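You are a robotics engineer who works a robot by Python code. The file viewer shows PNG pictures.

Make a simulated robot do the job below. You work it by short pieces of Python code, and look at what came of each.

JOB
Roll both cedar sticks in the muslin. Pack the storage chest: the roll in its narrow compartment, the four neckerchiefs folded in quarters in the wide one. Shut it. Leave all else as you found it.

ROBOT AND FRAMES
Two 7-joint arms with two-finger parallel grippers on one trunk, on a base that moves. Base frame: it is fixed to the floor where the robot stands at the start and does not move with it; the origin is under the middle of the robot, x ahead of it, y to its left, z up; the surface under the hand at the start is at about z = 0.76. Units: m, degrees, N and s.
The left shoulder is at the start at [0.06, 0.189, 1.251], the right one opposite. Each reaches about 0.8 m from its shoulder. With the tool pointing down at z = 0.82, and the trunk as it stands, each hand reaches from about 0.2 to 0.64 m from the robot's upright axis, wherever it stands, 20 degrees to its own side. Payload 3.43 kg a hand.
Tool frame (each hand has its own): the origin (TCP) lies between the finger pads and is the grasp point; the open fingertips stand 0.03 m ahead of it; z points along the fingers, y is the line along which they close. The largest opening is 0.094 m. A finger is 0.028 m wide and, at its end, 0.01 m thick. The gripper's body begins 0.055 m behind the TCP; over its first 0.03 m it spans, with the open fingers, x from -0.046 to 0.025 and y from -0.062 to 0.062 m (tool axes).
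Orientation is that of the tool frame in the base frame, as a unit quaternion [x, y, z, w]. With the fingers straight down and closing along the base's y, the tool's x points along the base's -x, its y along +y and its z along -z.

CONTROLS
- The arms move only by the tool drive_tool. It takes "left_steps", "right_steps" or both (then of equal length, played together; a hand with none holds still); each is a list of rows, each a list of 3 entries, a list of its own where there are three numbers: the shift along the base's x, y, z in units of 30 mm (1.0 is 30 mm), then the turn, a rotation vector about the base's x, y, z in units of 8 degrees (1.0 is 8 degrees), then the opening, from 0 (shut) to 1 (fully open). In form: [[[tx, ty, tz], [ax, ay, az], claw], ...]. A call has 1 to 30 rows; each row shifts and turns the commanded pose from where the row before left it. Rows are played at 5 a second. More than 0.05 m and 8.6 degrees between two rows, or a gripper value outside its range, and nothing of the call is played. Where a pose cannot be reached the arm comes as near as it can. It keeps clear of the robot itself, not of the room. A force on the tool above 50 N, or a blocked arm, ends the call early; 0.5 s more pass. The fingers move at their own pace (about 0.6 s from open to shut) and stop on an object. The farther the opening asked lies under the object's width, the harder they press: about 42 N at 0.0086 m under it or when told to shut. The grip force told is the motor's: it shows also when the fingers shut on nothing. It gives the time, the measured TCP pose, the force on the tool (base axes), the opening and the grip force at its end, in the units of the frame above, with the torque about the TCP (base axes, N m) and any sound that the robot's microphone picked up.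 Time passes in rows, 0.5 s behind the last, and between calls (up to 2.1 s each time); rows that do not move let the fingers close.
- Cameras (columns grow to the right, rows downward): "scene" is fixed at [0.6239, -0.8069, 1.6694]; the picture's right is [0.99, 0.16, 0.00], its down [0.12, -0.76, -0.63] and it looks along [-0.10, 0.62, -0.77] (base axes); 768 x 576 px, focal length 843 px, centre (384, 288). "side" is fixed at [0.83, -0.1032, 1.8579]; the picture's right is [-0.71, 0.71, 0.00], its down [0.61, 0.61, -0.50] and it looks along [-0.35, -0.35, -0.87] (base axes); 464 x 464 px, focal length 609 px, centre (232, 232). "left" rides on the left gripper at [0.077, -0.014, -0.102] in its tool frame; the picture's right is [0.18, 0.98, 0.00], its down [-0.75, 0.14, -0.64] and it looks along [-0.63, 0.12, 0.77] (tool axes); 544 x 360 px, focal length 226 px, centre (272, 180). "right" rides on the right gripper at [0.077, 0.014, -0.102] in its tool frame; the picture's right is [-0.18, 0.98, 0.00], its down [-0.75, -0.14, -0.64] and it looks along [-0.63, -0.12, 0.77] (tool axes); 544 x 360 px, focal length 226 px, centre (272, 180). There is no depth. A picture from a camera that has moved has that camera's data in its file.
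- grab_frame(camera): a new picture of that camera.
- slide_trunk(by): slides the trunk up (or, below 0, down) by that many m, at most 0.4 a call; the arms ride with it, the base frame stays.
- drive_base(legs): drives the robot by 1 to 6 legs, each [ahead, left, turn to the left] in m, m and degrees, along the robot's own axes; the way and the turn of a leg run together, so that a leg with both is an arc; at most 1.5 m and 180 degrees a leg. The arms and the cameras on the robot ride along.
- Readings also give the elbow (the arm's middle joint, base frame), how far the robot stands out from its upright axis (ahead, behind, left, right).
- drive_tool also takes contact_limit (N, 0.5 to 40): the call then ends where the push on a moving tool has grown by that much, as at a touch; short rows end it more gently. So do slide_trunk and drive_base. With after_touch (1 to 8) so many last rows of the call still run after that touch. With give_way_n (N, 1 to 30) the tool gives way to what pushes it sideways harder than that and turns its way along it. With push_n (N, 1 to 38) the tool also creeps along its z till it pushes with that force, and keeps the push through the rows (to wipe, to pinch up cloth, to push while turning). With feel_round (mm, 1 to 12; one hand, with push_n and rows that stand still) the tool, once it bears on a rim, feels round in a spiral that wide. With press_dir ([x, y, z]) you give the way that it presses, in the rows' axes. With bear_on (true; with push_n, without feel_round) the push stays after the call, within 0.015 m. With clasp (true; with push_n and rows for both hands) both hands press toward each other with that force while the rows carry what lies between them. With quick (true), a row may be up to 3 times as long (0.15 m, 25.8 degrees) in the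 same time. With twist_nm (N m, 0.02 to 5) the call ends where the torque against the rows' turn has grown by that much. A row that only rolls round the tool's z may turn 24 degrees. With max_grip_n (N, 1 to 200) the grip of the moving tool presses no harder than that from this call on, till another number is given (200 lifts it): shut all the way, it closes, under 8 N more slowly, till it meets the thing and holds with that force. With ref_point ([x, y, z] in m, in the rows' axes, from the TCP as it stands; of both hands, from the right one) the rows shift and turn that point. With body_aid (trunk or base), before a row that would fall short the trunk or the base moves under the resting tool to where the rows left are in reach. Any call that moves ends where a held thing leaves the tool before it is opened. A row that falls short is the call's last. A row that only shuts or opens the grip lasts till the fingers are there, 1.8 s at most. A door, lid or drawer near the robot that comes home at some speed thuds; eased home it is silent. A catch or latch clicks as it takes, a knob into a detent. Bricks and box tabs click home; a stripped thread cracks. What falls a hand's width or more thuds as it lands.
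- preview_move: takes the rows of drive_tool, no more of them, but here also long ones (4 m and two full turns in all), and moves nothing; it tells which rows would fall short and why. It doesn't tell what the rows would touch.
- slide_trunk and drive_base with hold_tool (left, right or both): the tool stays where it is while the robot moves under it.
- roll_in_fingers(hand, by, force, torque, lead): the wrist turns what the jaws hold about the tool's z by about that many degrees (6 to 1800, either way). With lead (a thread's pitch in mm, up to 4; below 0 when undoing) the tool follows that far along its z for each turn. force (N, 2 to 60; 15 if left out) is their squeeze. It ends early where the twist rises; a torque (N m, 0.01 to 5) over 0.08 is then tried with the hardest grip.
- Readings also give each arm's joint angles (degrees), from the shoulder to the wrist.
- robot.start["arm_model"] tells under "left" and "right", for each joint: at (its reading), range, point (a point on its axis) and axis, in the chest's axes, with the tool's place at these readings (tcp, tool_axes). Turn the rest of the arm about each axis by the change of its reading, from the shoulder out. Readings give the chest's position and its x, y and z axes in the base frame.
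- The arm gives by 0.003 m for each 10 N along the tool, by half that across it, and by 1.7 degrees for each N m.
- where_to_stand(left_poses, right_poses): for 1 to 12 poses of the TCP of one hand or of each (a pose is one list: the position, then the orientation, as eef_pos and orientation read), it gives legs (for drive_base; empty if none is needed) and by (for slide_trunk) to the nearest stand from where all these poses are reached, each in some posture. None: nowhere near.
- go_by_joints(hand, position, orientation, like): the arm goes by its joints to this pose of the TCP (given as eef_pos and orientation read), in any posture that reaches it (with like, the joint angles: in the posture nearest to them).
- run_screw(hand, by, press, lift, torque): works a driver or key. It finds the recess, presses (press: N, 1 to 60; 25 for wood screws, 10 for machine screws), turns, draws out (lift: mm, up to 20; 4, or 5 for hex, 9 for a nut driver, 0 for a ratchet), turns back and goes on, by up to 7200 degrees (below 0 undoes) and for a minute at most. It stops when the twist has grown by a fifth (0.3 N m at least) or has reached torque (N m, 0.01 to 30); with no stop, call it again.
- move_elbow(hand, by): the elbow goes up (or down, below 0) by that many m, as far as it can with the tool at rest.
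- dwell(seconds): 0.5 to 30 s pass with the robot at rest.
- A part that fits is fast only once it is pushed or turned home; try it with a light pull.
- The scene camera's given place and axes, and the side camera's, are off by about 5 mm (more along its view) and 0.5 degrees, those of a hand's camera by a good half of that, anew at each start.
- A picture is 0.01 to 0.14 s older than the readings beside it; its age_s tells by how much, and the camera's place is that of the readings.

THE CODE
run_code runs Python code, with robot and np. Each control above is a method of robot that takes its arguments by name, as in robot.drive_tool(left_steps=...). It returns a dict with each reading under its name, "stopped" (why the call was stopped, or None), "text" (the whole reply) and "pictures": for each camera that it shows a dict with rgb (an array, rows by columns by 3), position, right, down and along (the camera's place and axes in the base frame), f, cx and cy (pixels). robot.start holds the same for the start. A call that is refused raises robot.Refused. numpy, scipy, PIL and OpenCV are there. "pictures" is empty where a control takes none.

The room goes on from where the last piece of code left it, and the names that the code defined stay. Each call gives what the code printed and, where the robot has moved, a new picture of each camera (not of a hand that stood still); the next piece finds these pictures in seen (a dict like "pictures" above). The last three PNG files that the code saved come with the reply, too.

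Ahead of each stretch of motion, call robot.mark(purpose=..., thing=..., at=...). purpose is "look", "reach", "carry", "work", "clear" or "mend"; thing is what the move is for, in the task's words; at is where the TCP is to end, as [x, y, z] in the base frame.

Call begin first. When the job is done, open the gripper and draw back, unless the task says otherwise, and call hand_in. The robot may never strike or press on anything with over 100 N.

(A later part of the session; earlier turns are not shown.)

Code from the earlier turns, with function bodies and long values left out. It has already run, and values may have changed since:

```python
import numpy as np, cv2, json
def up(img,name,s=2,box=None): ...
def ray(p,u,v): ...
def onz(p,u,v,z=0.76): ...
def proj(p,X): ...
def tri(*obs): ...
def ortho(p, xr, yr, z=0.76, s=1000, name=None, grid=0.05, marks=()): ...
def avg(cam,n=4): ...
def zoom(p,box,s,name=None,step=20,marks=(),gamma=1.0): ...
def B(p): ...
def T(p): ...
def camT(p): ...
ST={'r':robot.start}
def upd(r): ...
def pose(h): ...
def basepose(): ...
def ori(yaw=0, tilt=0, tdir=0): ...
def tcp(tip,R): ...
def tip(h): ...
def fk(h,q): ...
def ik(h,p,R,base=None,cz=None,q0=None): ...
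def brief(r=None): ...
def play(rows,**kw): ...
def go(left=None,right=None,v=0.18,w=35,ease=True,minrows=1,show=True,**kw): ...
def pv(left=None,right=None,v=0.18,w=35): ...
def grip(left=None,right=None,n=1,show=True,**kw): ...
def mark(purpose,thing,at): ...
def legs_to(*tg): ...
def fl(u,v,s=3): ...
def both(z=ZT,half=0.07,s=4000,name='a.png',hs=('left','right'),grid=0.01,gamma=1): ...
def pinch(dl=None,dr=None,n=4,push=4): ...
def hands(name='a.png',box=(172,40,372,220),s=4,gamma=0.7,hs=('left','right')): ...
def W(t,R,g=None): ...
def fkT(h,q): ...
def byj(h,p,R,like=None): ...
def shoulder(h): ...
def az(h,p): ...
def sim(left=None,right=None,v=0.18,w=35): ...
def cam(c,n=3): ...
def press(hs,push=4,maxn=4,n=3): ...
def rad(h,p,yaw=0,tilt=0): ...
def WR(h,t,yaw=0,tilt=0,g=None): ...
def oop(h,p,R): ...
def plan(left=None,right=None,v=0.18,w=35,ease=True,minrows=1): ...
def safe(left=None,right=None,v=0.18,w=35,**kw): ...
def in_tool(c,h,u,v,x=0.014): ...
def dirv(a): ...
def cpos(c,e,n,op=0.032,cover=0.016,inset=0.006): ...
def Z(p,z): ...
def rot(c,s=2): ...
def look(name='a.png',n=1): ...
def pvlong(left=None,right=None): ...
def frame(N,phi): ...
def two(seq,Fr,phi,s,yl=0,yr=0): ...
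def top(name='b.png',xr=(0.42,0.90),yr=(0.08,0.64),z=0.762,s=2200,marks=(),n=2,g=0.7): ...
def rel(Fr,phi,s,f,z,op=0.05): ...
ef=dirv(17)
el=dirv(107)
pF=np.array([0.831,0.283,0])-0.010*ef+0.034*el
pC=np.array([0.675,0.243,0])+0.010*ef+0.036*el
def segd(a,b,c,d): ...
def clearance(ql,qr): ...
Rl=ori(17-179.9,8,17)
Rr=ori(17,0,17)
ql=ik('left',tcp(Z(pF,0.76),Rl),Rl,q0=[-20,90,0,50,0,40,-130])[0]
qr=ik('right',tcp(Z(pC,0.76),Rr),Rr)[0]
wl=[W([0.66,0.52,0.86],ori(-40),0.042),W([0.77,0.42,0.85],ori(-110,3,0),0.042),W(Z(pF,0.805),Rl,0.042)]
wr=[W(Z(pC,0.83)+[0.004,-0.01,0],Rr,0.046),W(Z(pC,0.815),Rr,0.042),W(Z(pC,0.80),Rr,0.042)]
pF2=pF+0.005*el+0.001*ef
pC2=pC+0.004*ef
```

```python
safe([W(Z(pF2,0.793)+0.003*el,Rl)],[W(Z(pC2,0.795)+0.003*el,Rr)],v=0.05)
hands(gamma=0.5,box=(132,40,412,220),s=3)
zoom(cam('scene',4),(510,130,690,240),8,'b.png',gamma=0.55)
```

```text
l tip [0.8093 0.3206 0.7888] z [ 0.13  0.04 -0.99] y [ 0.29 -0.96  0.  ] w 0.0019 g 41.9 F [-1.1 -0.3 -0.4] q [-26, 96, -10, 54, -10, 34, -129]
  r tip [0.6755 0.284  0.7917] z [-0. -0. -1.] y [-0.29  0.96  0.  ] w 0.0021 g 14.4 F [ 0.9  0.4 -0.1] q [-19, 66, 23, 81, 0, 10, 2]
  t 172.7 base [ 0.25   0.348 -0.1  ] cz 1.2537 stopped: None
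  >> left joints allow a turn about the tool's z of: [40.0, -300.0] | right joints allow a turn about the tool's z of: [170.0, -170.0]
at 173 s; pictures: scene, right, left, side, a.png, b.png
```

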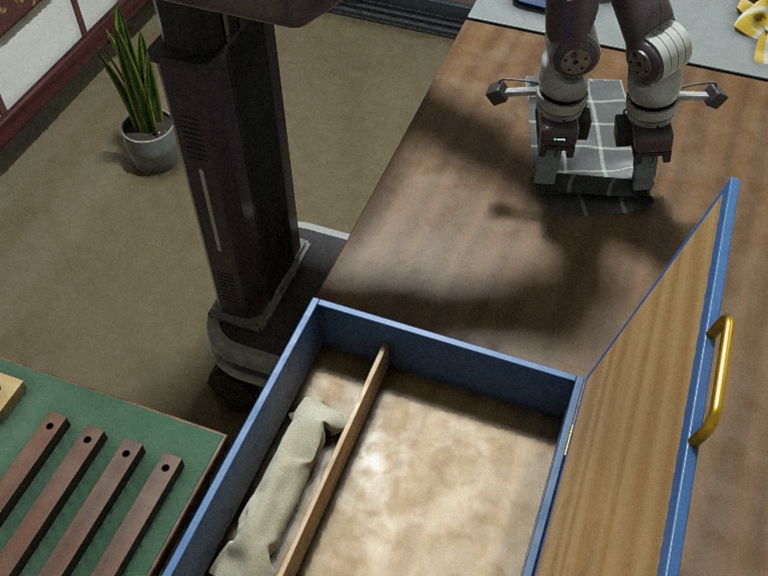

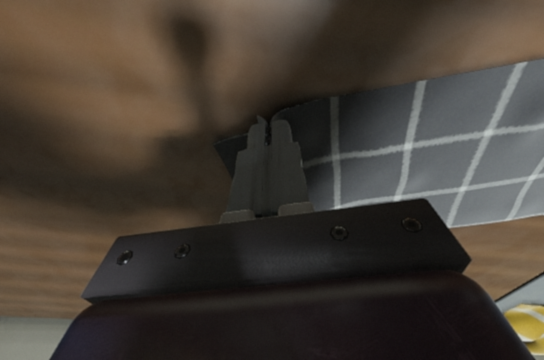

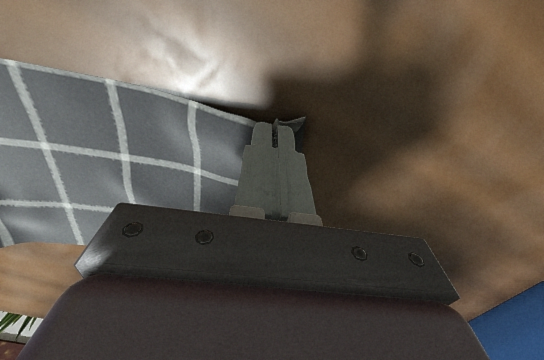

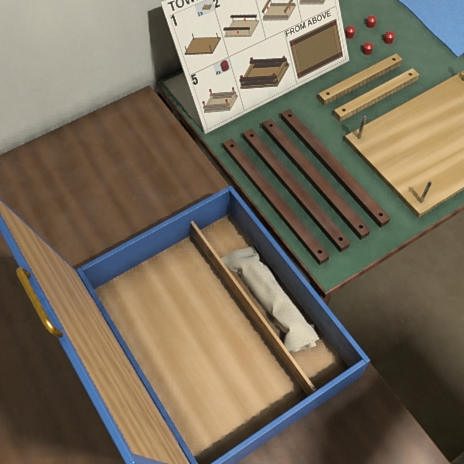

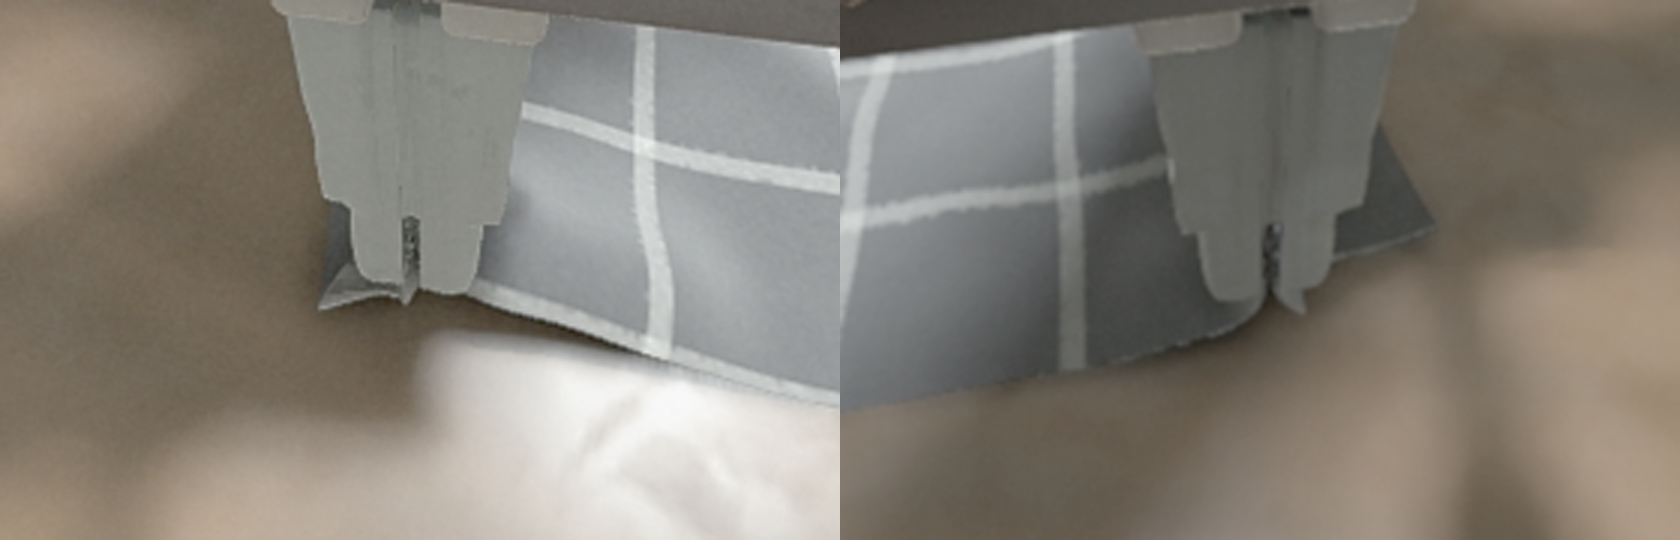

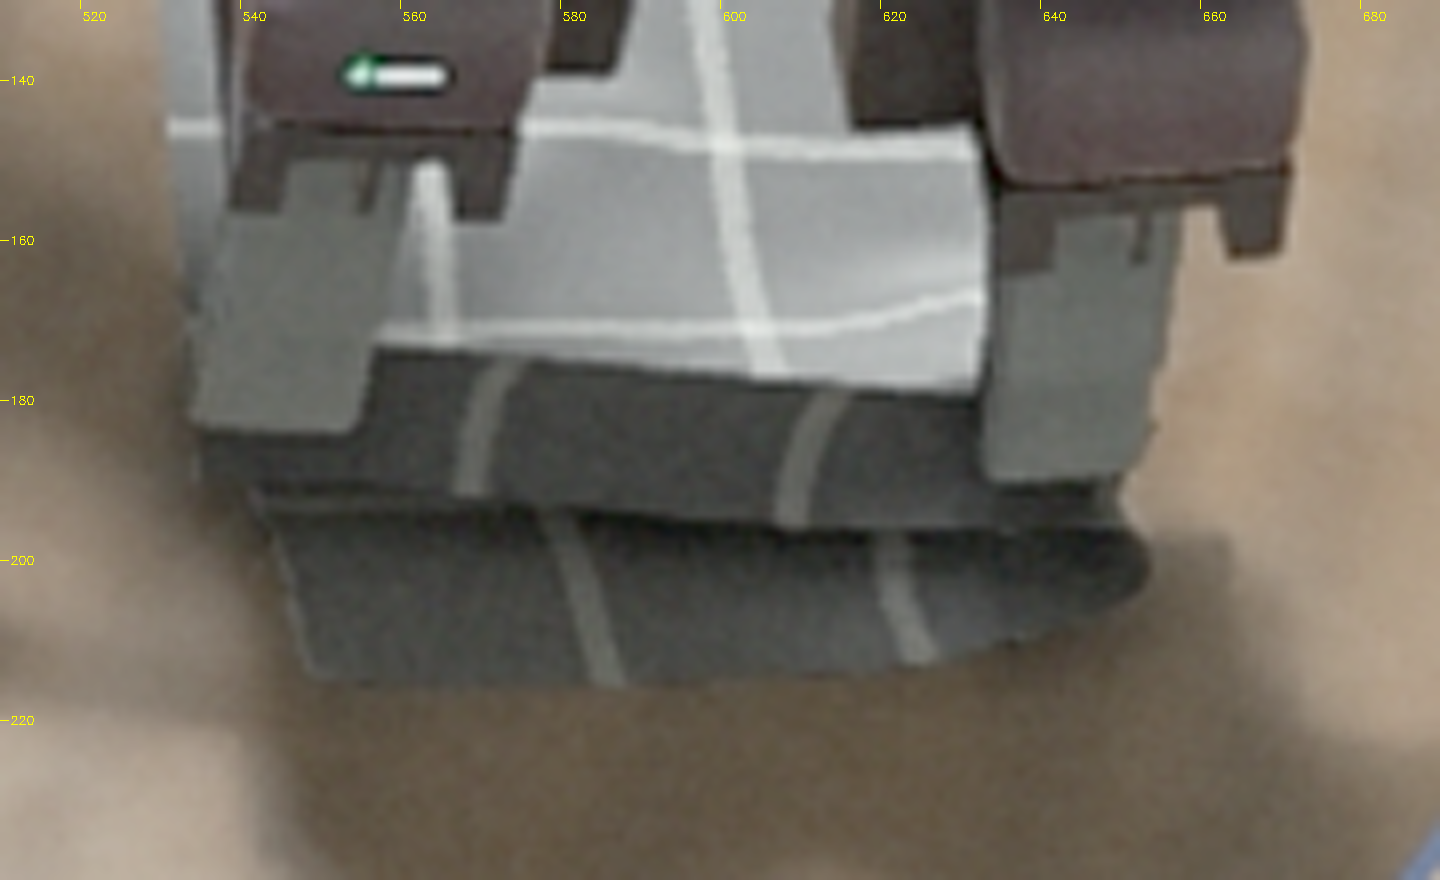

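```python
mark('mend','grey neckerchief, lower layer',Z(pC2,0.80))
safe([W(Z(pF2+0.012*el,0.785),Rl),W(Z(pF2+0.02*el,0.772),Rl)],[W(Z(pC2+0.015*el,0.785),Rr),W(Z(pC2+0.026*el,0.770),Rr)],v=0.04,show=False)
safe(None,[W(Z(pC2+0.026*el,0.772),Rr,0.012),W(Z(pC2+0.015*el,0.787),Rr,0.035),W(Z(pC2-0.002*el,0.79),Rr,0.052)],v=0.035)
both(z=0.762,half=0.06,s=7000,gamma=0.5,hs=('right',))
zoom(cam('scene',4),(510,130,690,240),8,'b.png',gamma=0.55)
```

```text
l tip [0.8047 0.3371 0.7718] z [ 0.13  0.04 -0.99] y [ 0.29 -0.96  0.  ] w 0.0019 g 41.6 F [-0.2 -0.1  0.1] q [-24, 97, -8, 55, -10, 30, -130]
  r tip [0.6778 0.2797 0.79  ] z [ 0.  0. -1.] y [-0.29  0.96 -0.  ] w 0.0517 g 0.0 F [-0.1  0.3  0. ] q [-19, 66, 23, 81, 0, 10, 2]
  t 176.3 base [ 0.25   0.348 -0.1  ] cz 1.2537 stopped: None
  >> right joints allow a turn about the tool's z of: [140.0, -170.0]
at 176 s; pictures: scene, right, left, side, a.png, b.png
```

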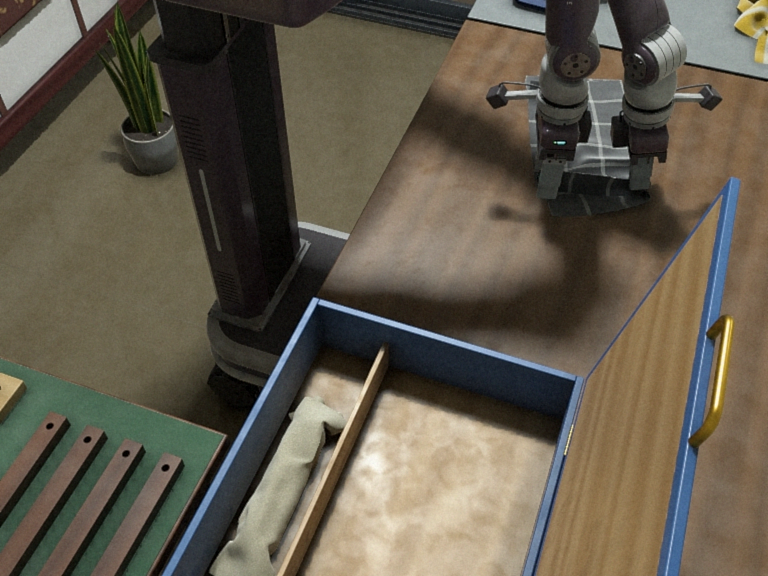

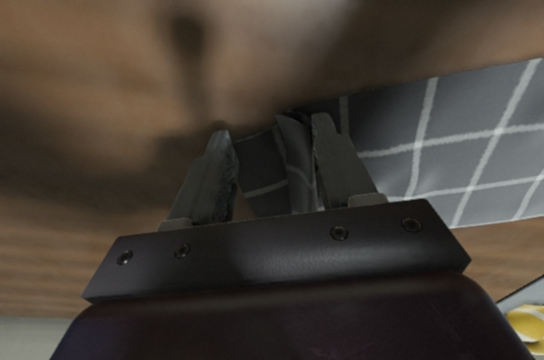

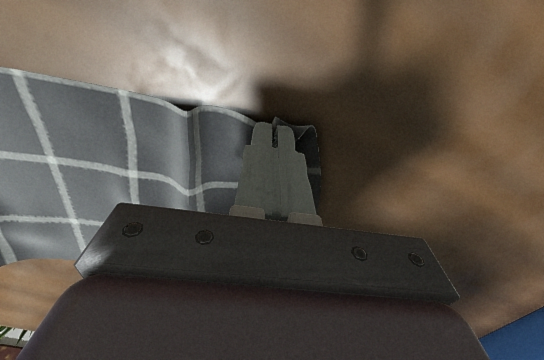

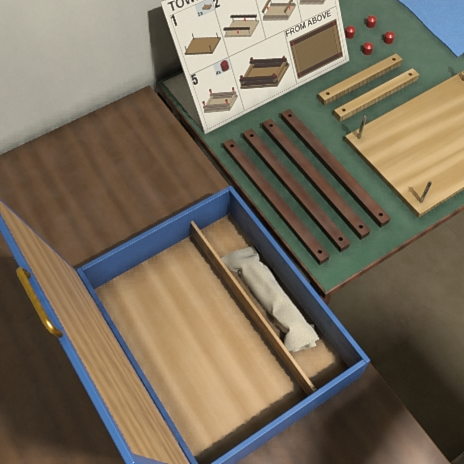

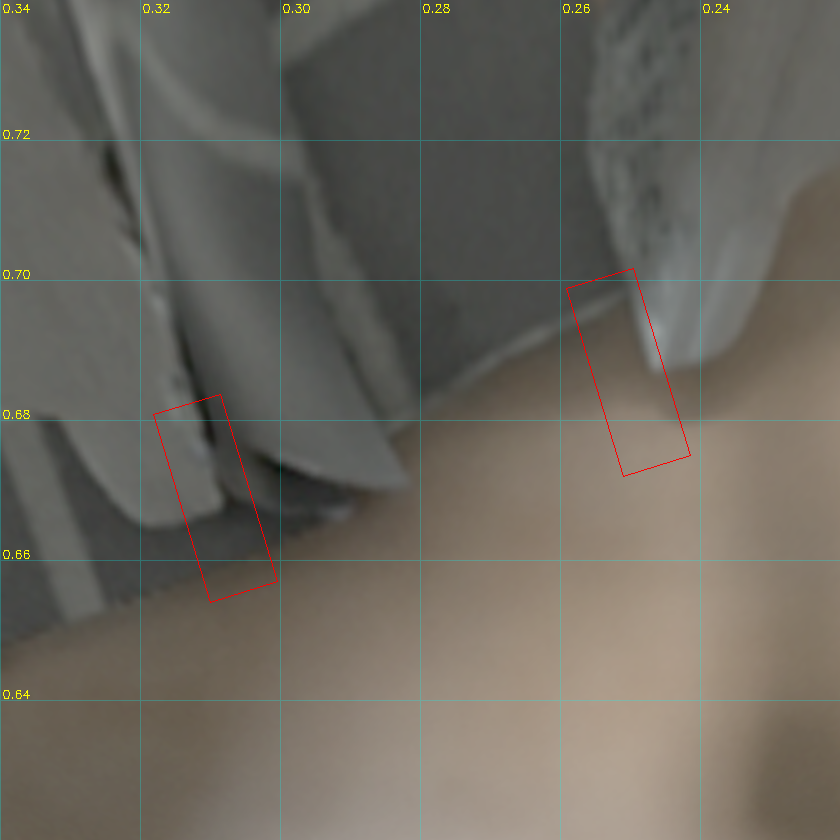

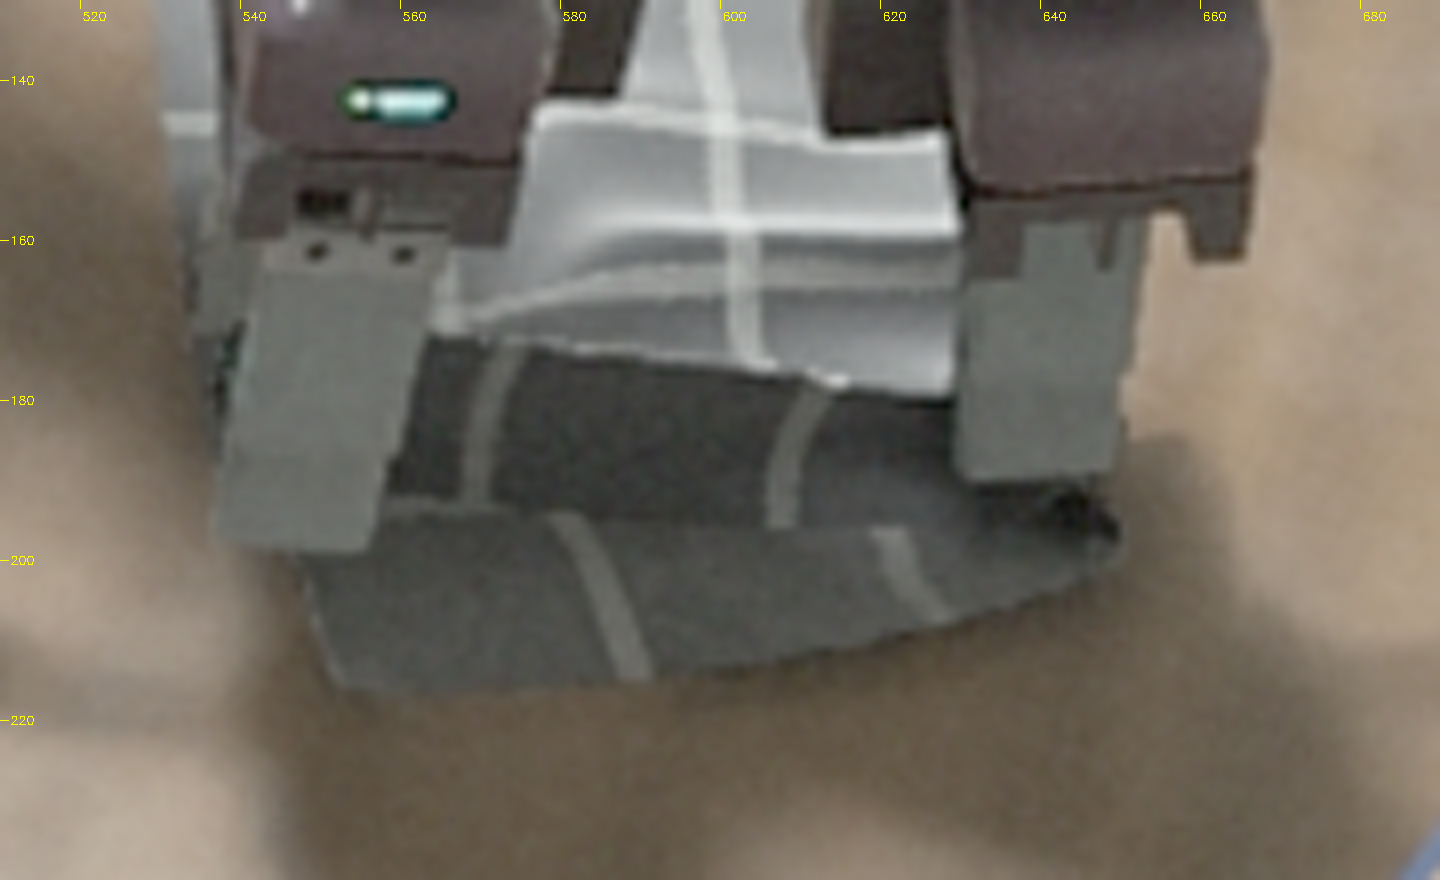

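```python
Rr2=ori(29)
pC3=cpos([0.702,0.243],119,29,0.066,0.020,0.011); print(pC3)
safe(None,[W(Z(pC3,0.79),Rr2,0.066),W(Z(pC3,0.767),Rr2,0.066)],v=0.05,show=False)
both(z=0.762,half=0.06,s=6000,gamma=0.5,hs=('right',),name='b.png')
press(['right'],push=9)
mark('work','grey neckerchief, both layers',Z(pC3,0.79))
pinch(None,dirv(119)*0.017,n=5,push=9)
hands(gamma=0.5,box=(132,40,412,220),s=3)
zoom(cam('scene',4),(510,130,690,240),6,'c.png',gamma=0.55)
```

```text
[0.6859 0.2844 0.    ]
  press [np.float64(10.8)] [np.float64(0.7637)]
  l tip [0.8045 0.337  0.7718] z [ 0.14  0.04 -0.99] y [ 0.29 -0.96  0.  ] w 0.0019 g 42.2 F [-0.3 -0.2 -0.1] q [-24, 97, -8, 55, -10, 30, -130]
  r tip [0.6793 0.2991 0.7638] z [ 0.01  0.   -1.  ] y [-0.48  0.88 -0.  ] w 0.0143 g 40.8 F [ 0.7 -1.4  7.5] q [-21, 72, 22, 75, 0, 11, -8]
  t 180.3 base [ 0.25   0.348 -0.1  ] cz 1.2539 stopped: None
  >> right joints allow a turn about the tool's z of: [180.0, -160.0]
at 180 s; pictures: scene, right, side, b.png, a.png, c.png
```

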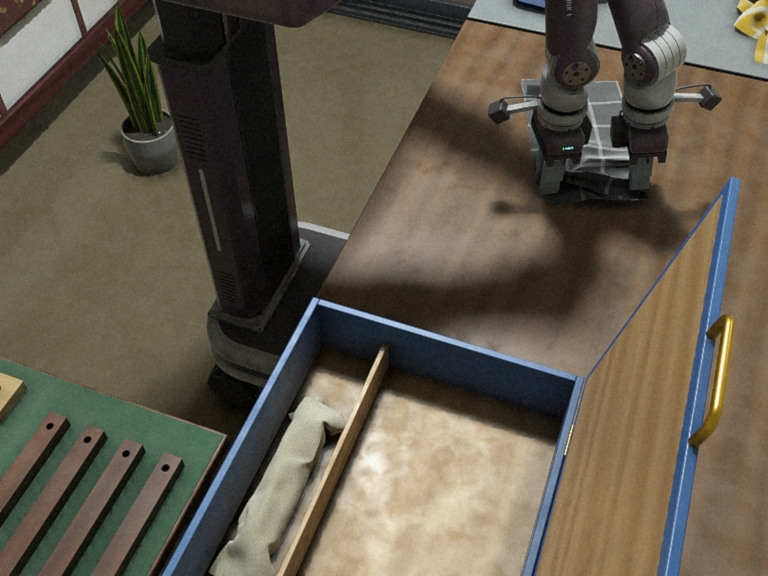

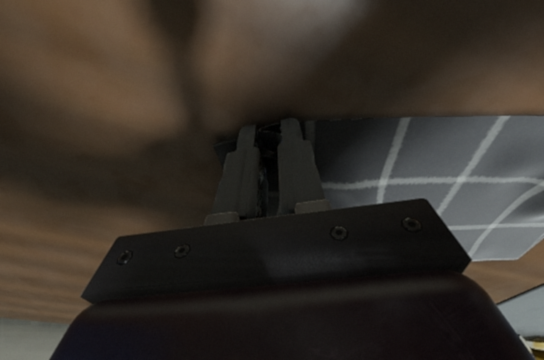

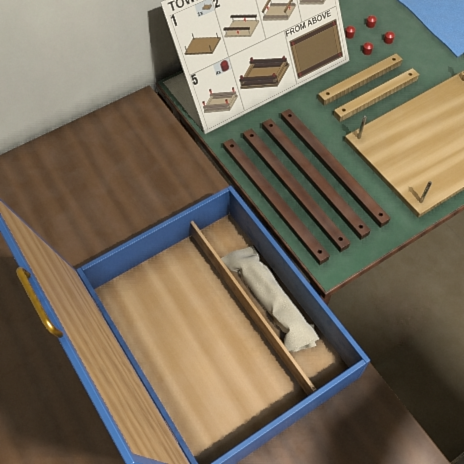

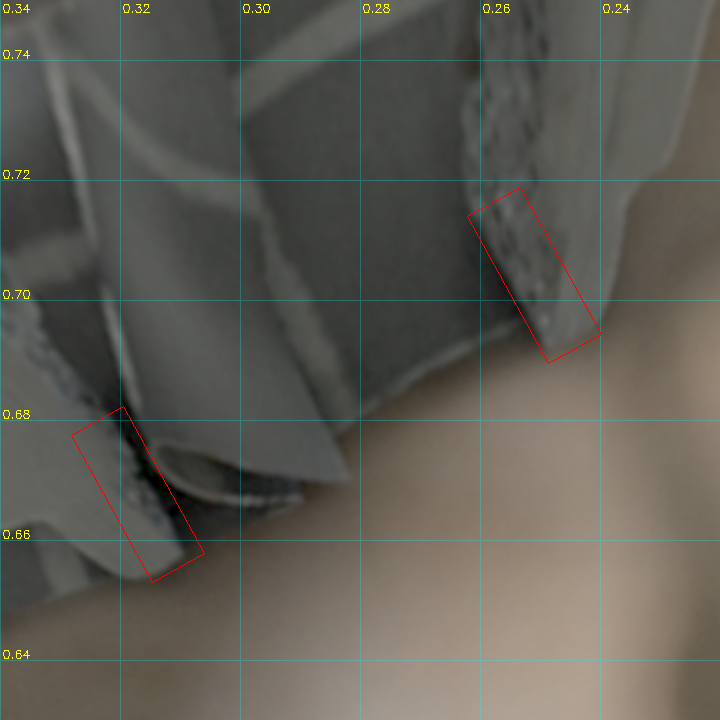

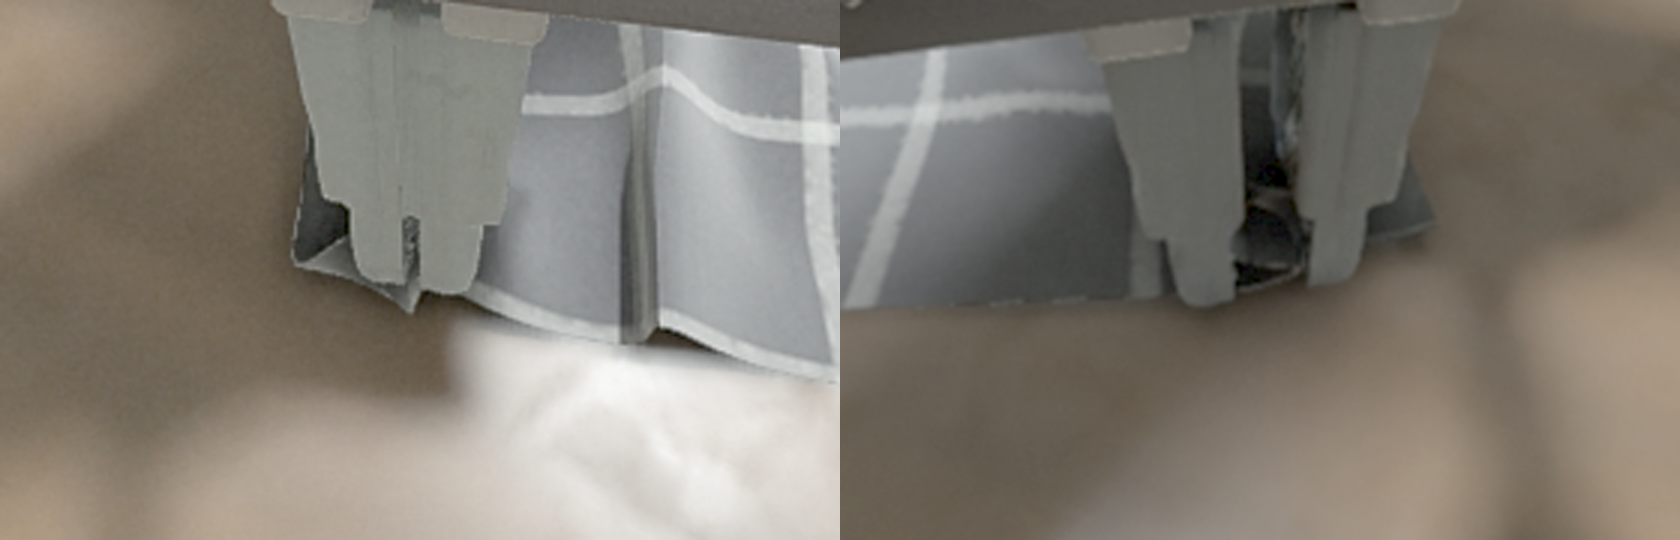

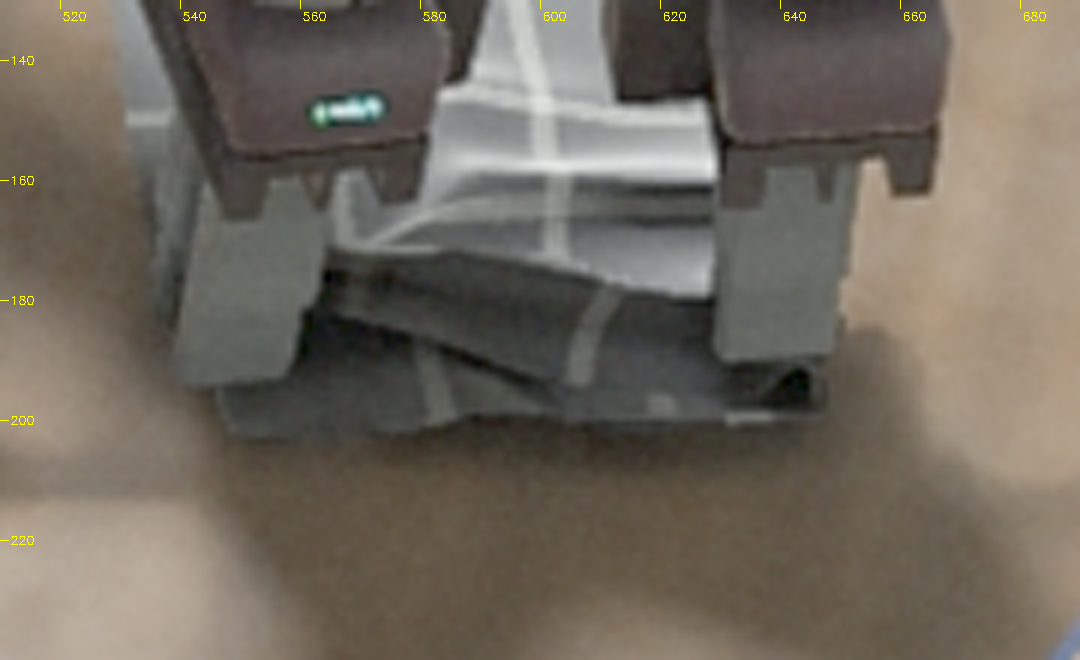

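```python
pl=tip('left'); pr=tip('right')
safe([W(Z(pl,0.81)+0.004*el,Rl)],[W(Z(pr,0.812)+0.004*el,ori(22))],v=0.05)
hands(gamma=0.5,box=(132,40,412,220),s=3)
zoom(cam('scene',4),(510,130,690,240),7,'b.png',gamma=0.5)
```

```text
l tip [0.8034 0.3411 0.81  ] z [ 0.13  0.04 -0.99] y [ 0.3  -0.95  0.  ] w 0.0019 g 41.1 F [-0.1 -0.1 -0.3] q [-24, 88, -7, 64, -11, 29, -129]
  r tip [0.6767 0.3029 0.8087] z [-0.01  0.   -1.  ] y [-0.38  0.93  0.  ] w 0.0141 g 40.9 F [ 0.1  0.4 -0.1] q [-22, 63, 23, 82, 0, 12, -1]
  t 181.8 base [ 0.25   0.348 -0.1  ] cz 1.2539 stopped: None
  >> left joints allow a turn about the tool's z of: [40.0, -300.0] | right joints allow a turn about the tool's z of: [170.0, -170.0]
at 182 s; pictures: scene, right, left, side, a.png, b.png
```

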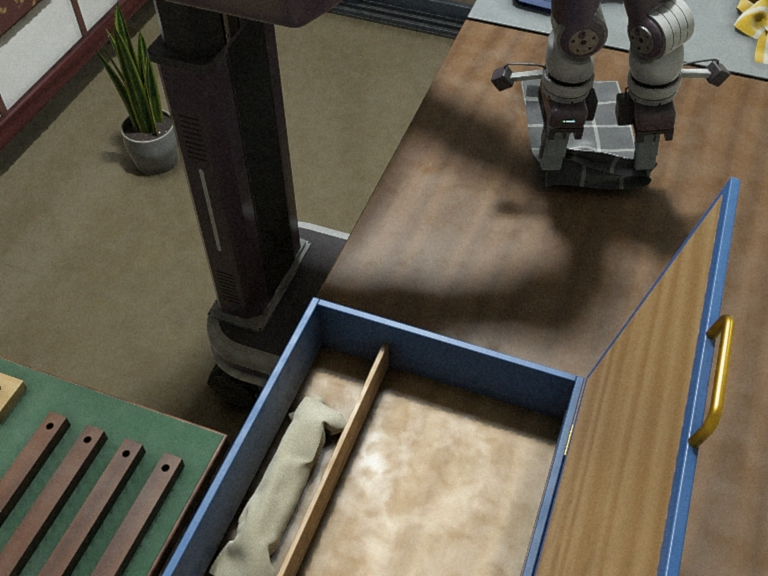

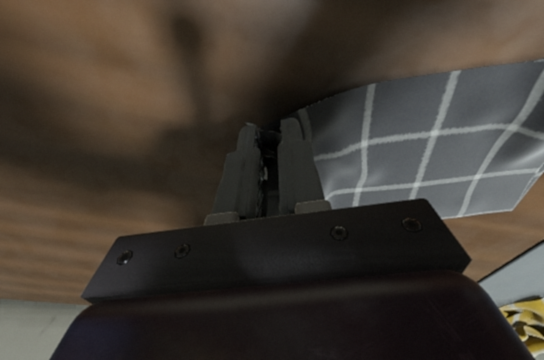

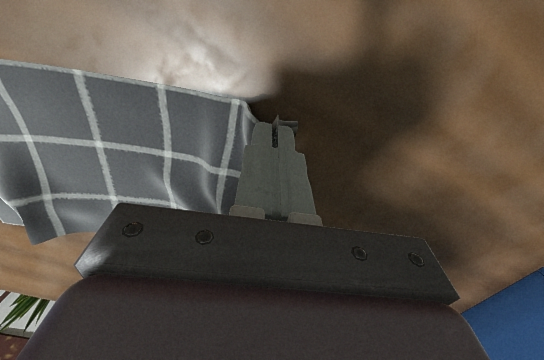

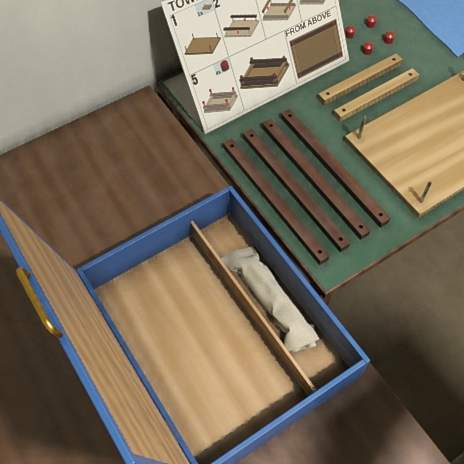

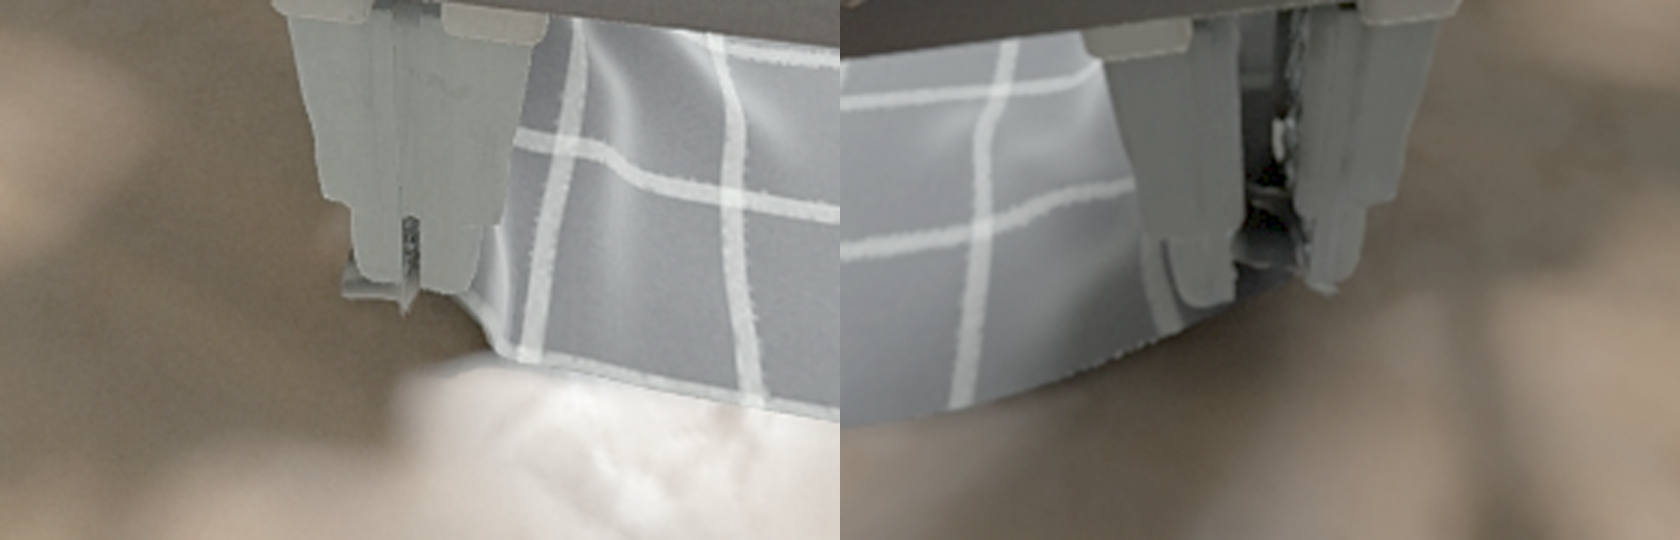

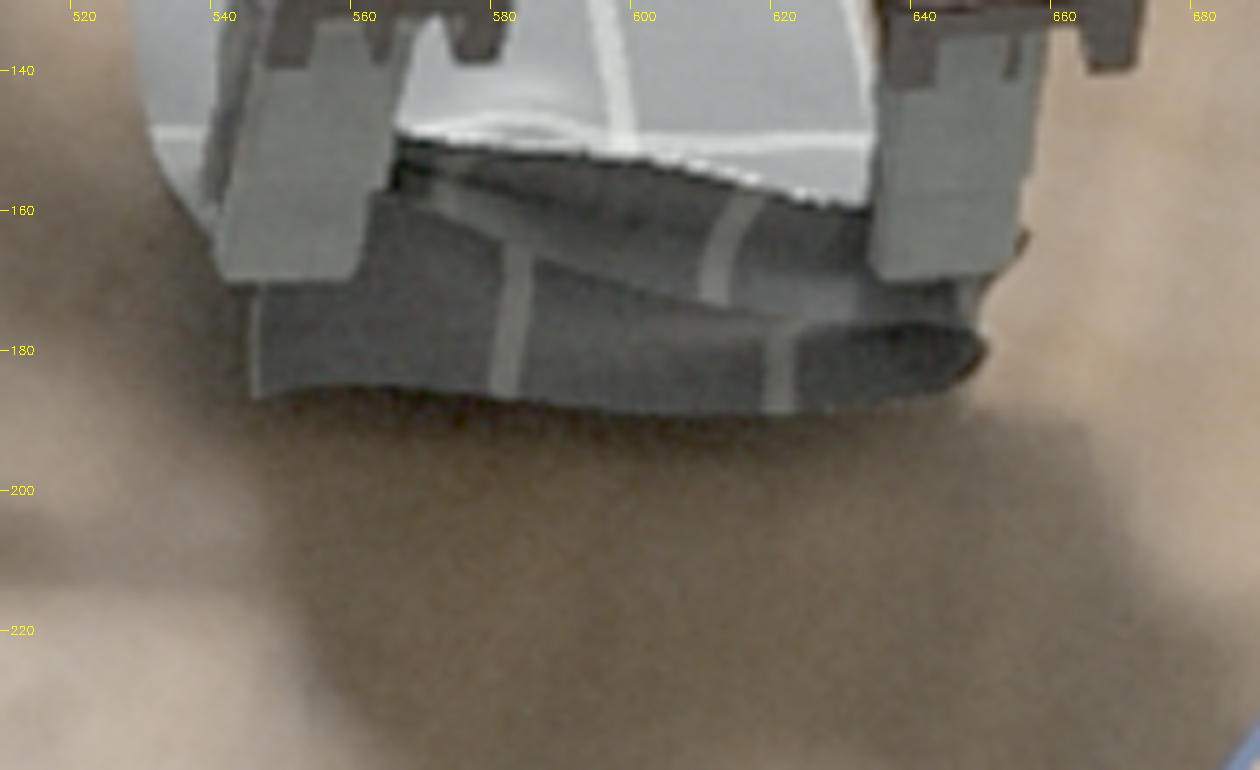

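```python
def pair(c,lam,span,z,tilt=0,tdir=None,g=None,tr=None):
    c=np.r_[c[:2],z]; pl=c+dirv(lam)*span/2; pr=c-dirv(lam)*span/2
    tr=tilt if tr is None else tr
    if tdir is None: return WR('left',pl,lam-180,tilt,g),WR('right',pr,lam,tr,g)
    return W(pl,ori(lam-180,tilt,tdir),g),W(pr,ori(lam,tr,tdir),g)
def pairs(*L): 
    o=[pair(*x) for x in L]; return [a for a,b in o],[b for a,b in o]
wl,wr=pairs(((0.715,0.365),26,0.134,0.90,5),((0.69,0.39),50,0.135,1.02,10),((0.67,0.37),85,0.135,1.13,18),((0.66,0.35),110,0.135,1.185,25))
sim(wl,wr,v=0.12)
mark('carry','grey neckerchief',[0.74,-0.31,1.1])
safe(wl,wr,v=0.13,w=32)
look()
```

```text
left [(-8, 27, -131), (-3, 25, -134), (0, 23, -134), (0, 20, -128), (0, 19, -122), (0, 18, -111), (0, 18, -97), (0, 18, -83), (0, 18, -69), (0, 18, -53), (0, 18, -49)]
right [(1, 11, -1), (1, 9, 0), (1, 8, -3), (1, 9, -10), (0, 11, -18), (0, 14, -28), (0, 17, -44), (0, 20, -59), (0, 21, -74), (0, 22, -88), (0, 22, -92)]
  l tip [0.637  0.4134 1.1842] z [ 0.39 -0.15 -0.91] y [0.87 0.37 0.32] w 0.0019 g 42.4 F [ 0.3 -0.  -0.4] q [-20, 2, -4, 138, 1, 18, -51]
  r tip [0.6831 0.287  1.1855] z [ 0.4   0.14 -0.9 ] y [-0.85 -0.31 -0.43] w 0.0078 g 29.8 F [-0.6  0.8 -0.3] q [-19, 1, 13, 120, 0, 21, -91]
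  t 187.0 base [ 0.25   0.348 -0.1  ] cz 1.2539 stopped: None
  >> left joints allow a turn about the tool's z of: [120.0, -220.0] | right joints allow a turn about the tool's z of: [260.0, -80.0]
at 187 s; pictures: scene, right, left, side, a.png
```

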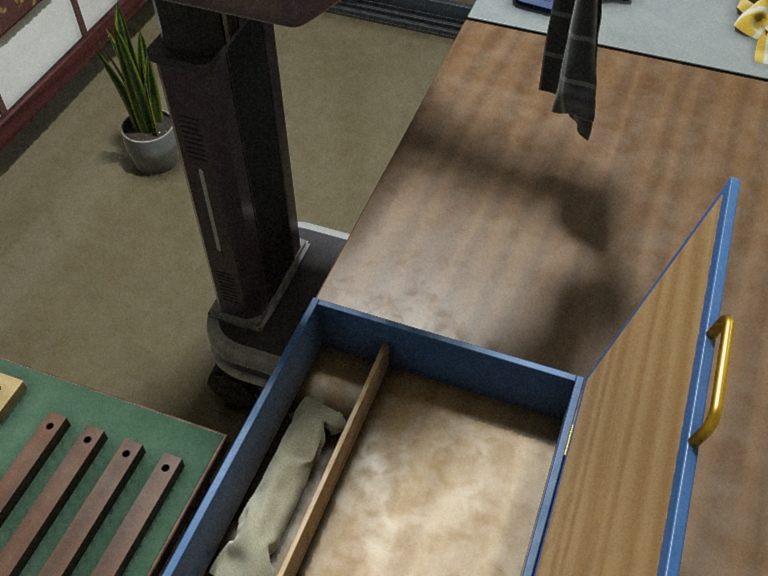

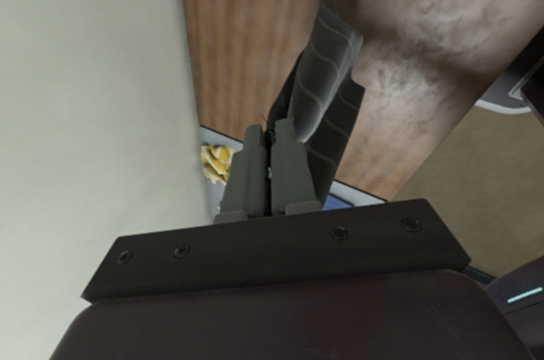

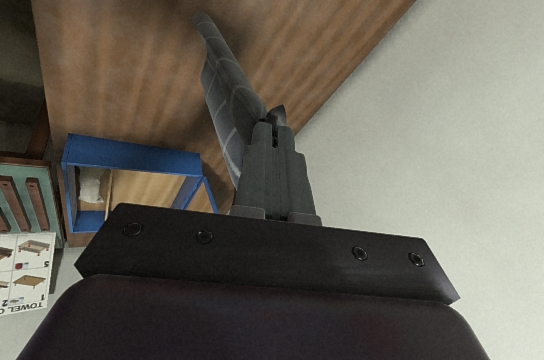

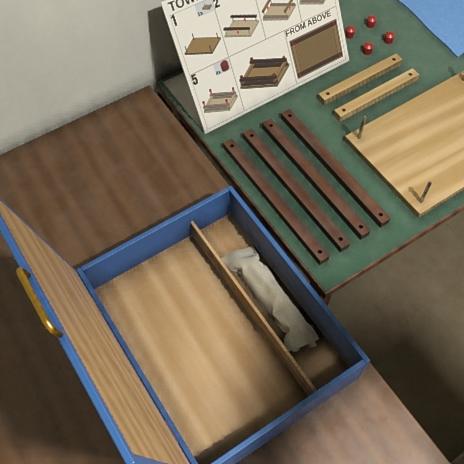

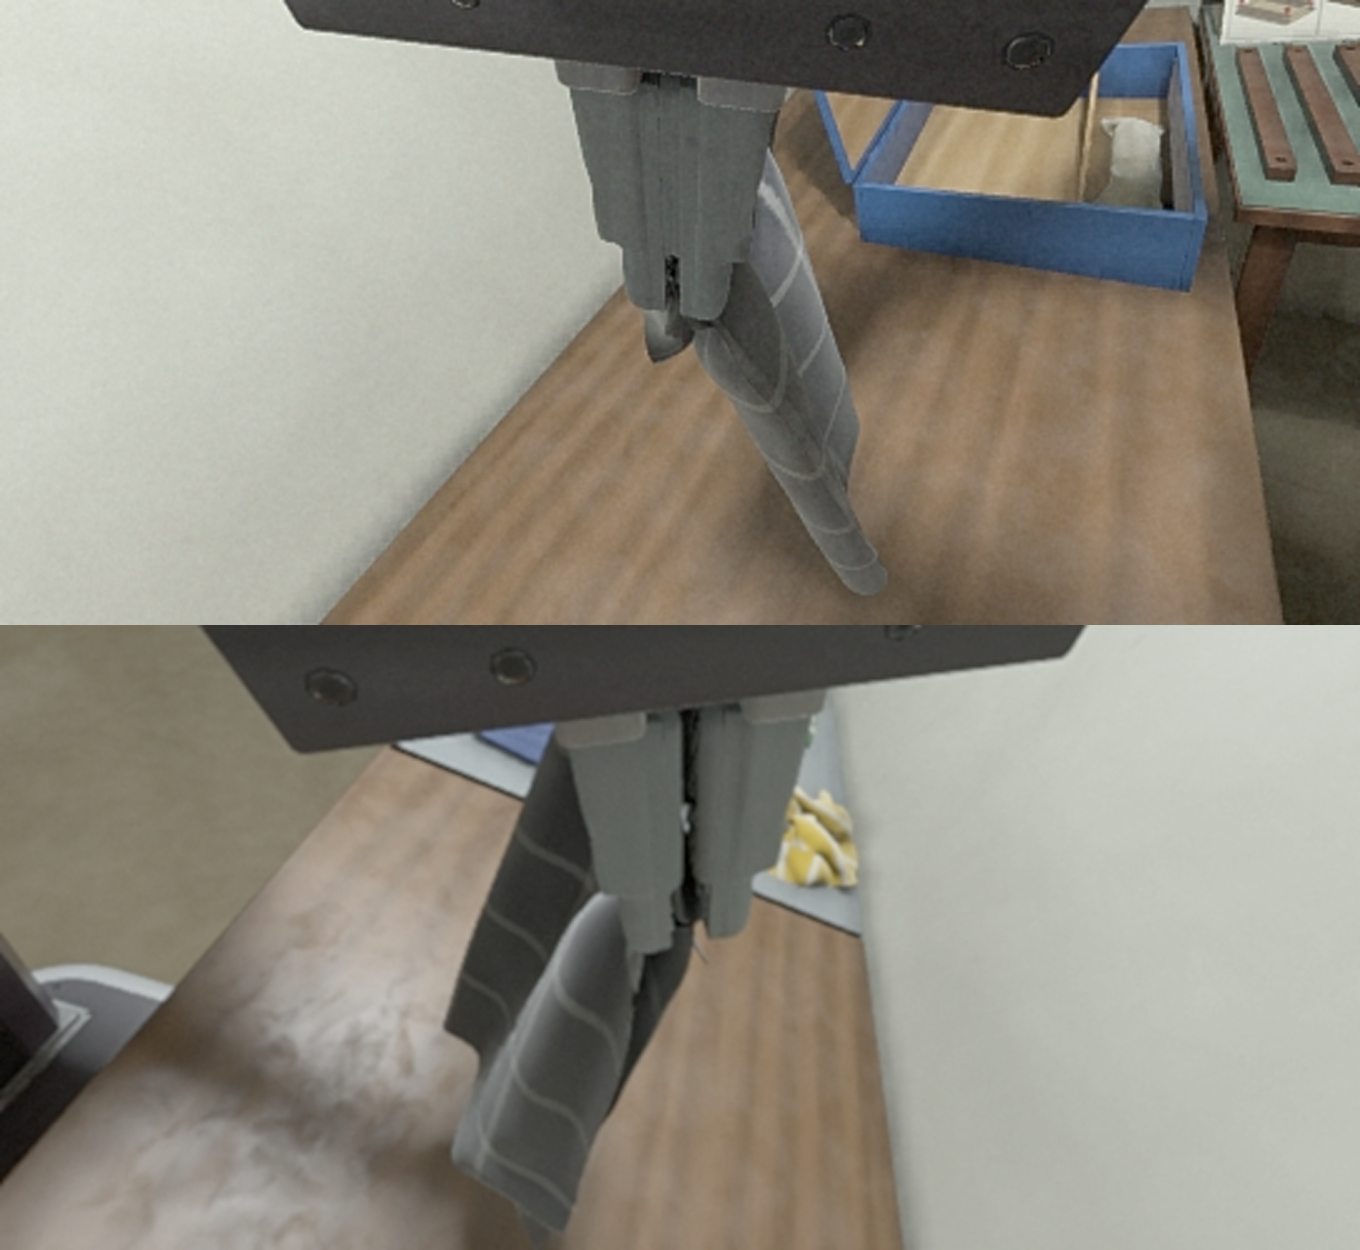

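```python
r=upd(robot.drive_base(legs=legs_to([0.35,0.045,-25]))); brief()
S4=cam('scene',1); D4=cam('side',1)
zoom(S4,(380,100,700,520),3,'a.png',gamma=0.6)
```

```text
l tip [ 0.7307 -0.0556  1.1843] z [ 0.29 -0.3  -0.91] y [ 0.95 -0.03  0.32] w 0.0019 g 41.6 F [-0.  -0.3 -0.7] q [-20, 2, -4, 138, 1, 18, -51]
  r tip [ 0.7203 -0.1891  1.1851] z [ 0.43 -0.04 -0.9 ] y [-0.9   0.07 -0.43] w 0.0078 g 30.0 F [ 0.2  0.9 -0.1] q [-20, 1, 13, 120, -1, 21, -90]
  t 190.9 base [  0.35    0.047 -24.7  ] cz 1.2537 stopped: None
at 191 s; pictures: scene, right, left, side, a.png
```

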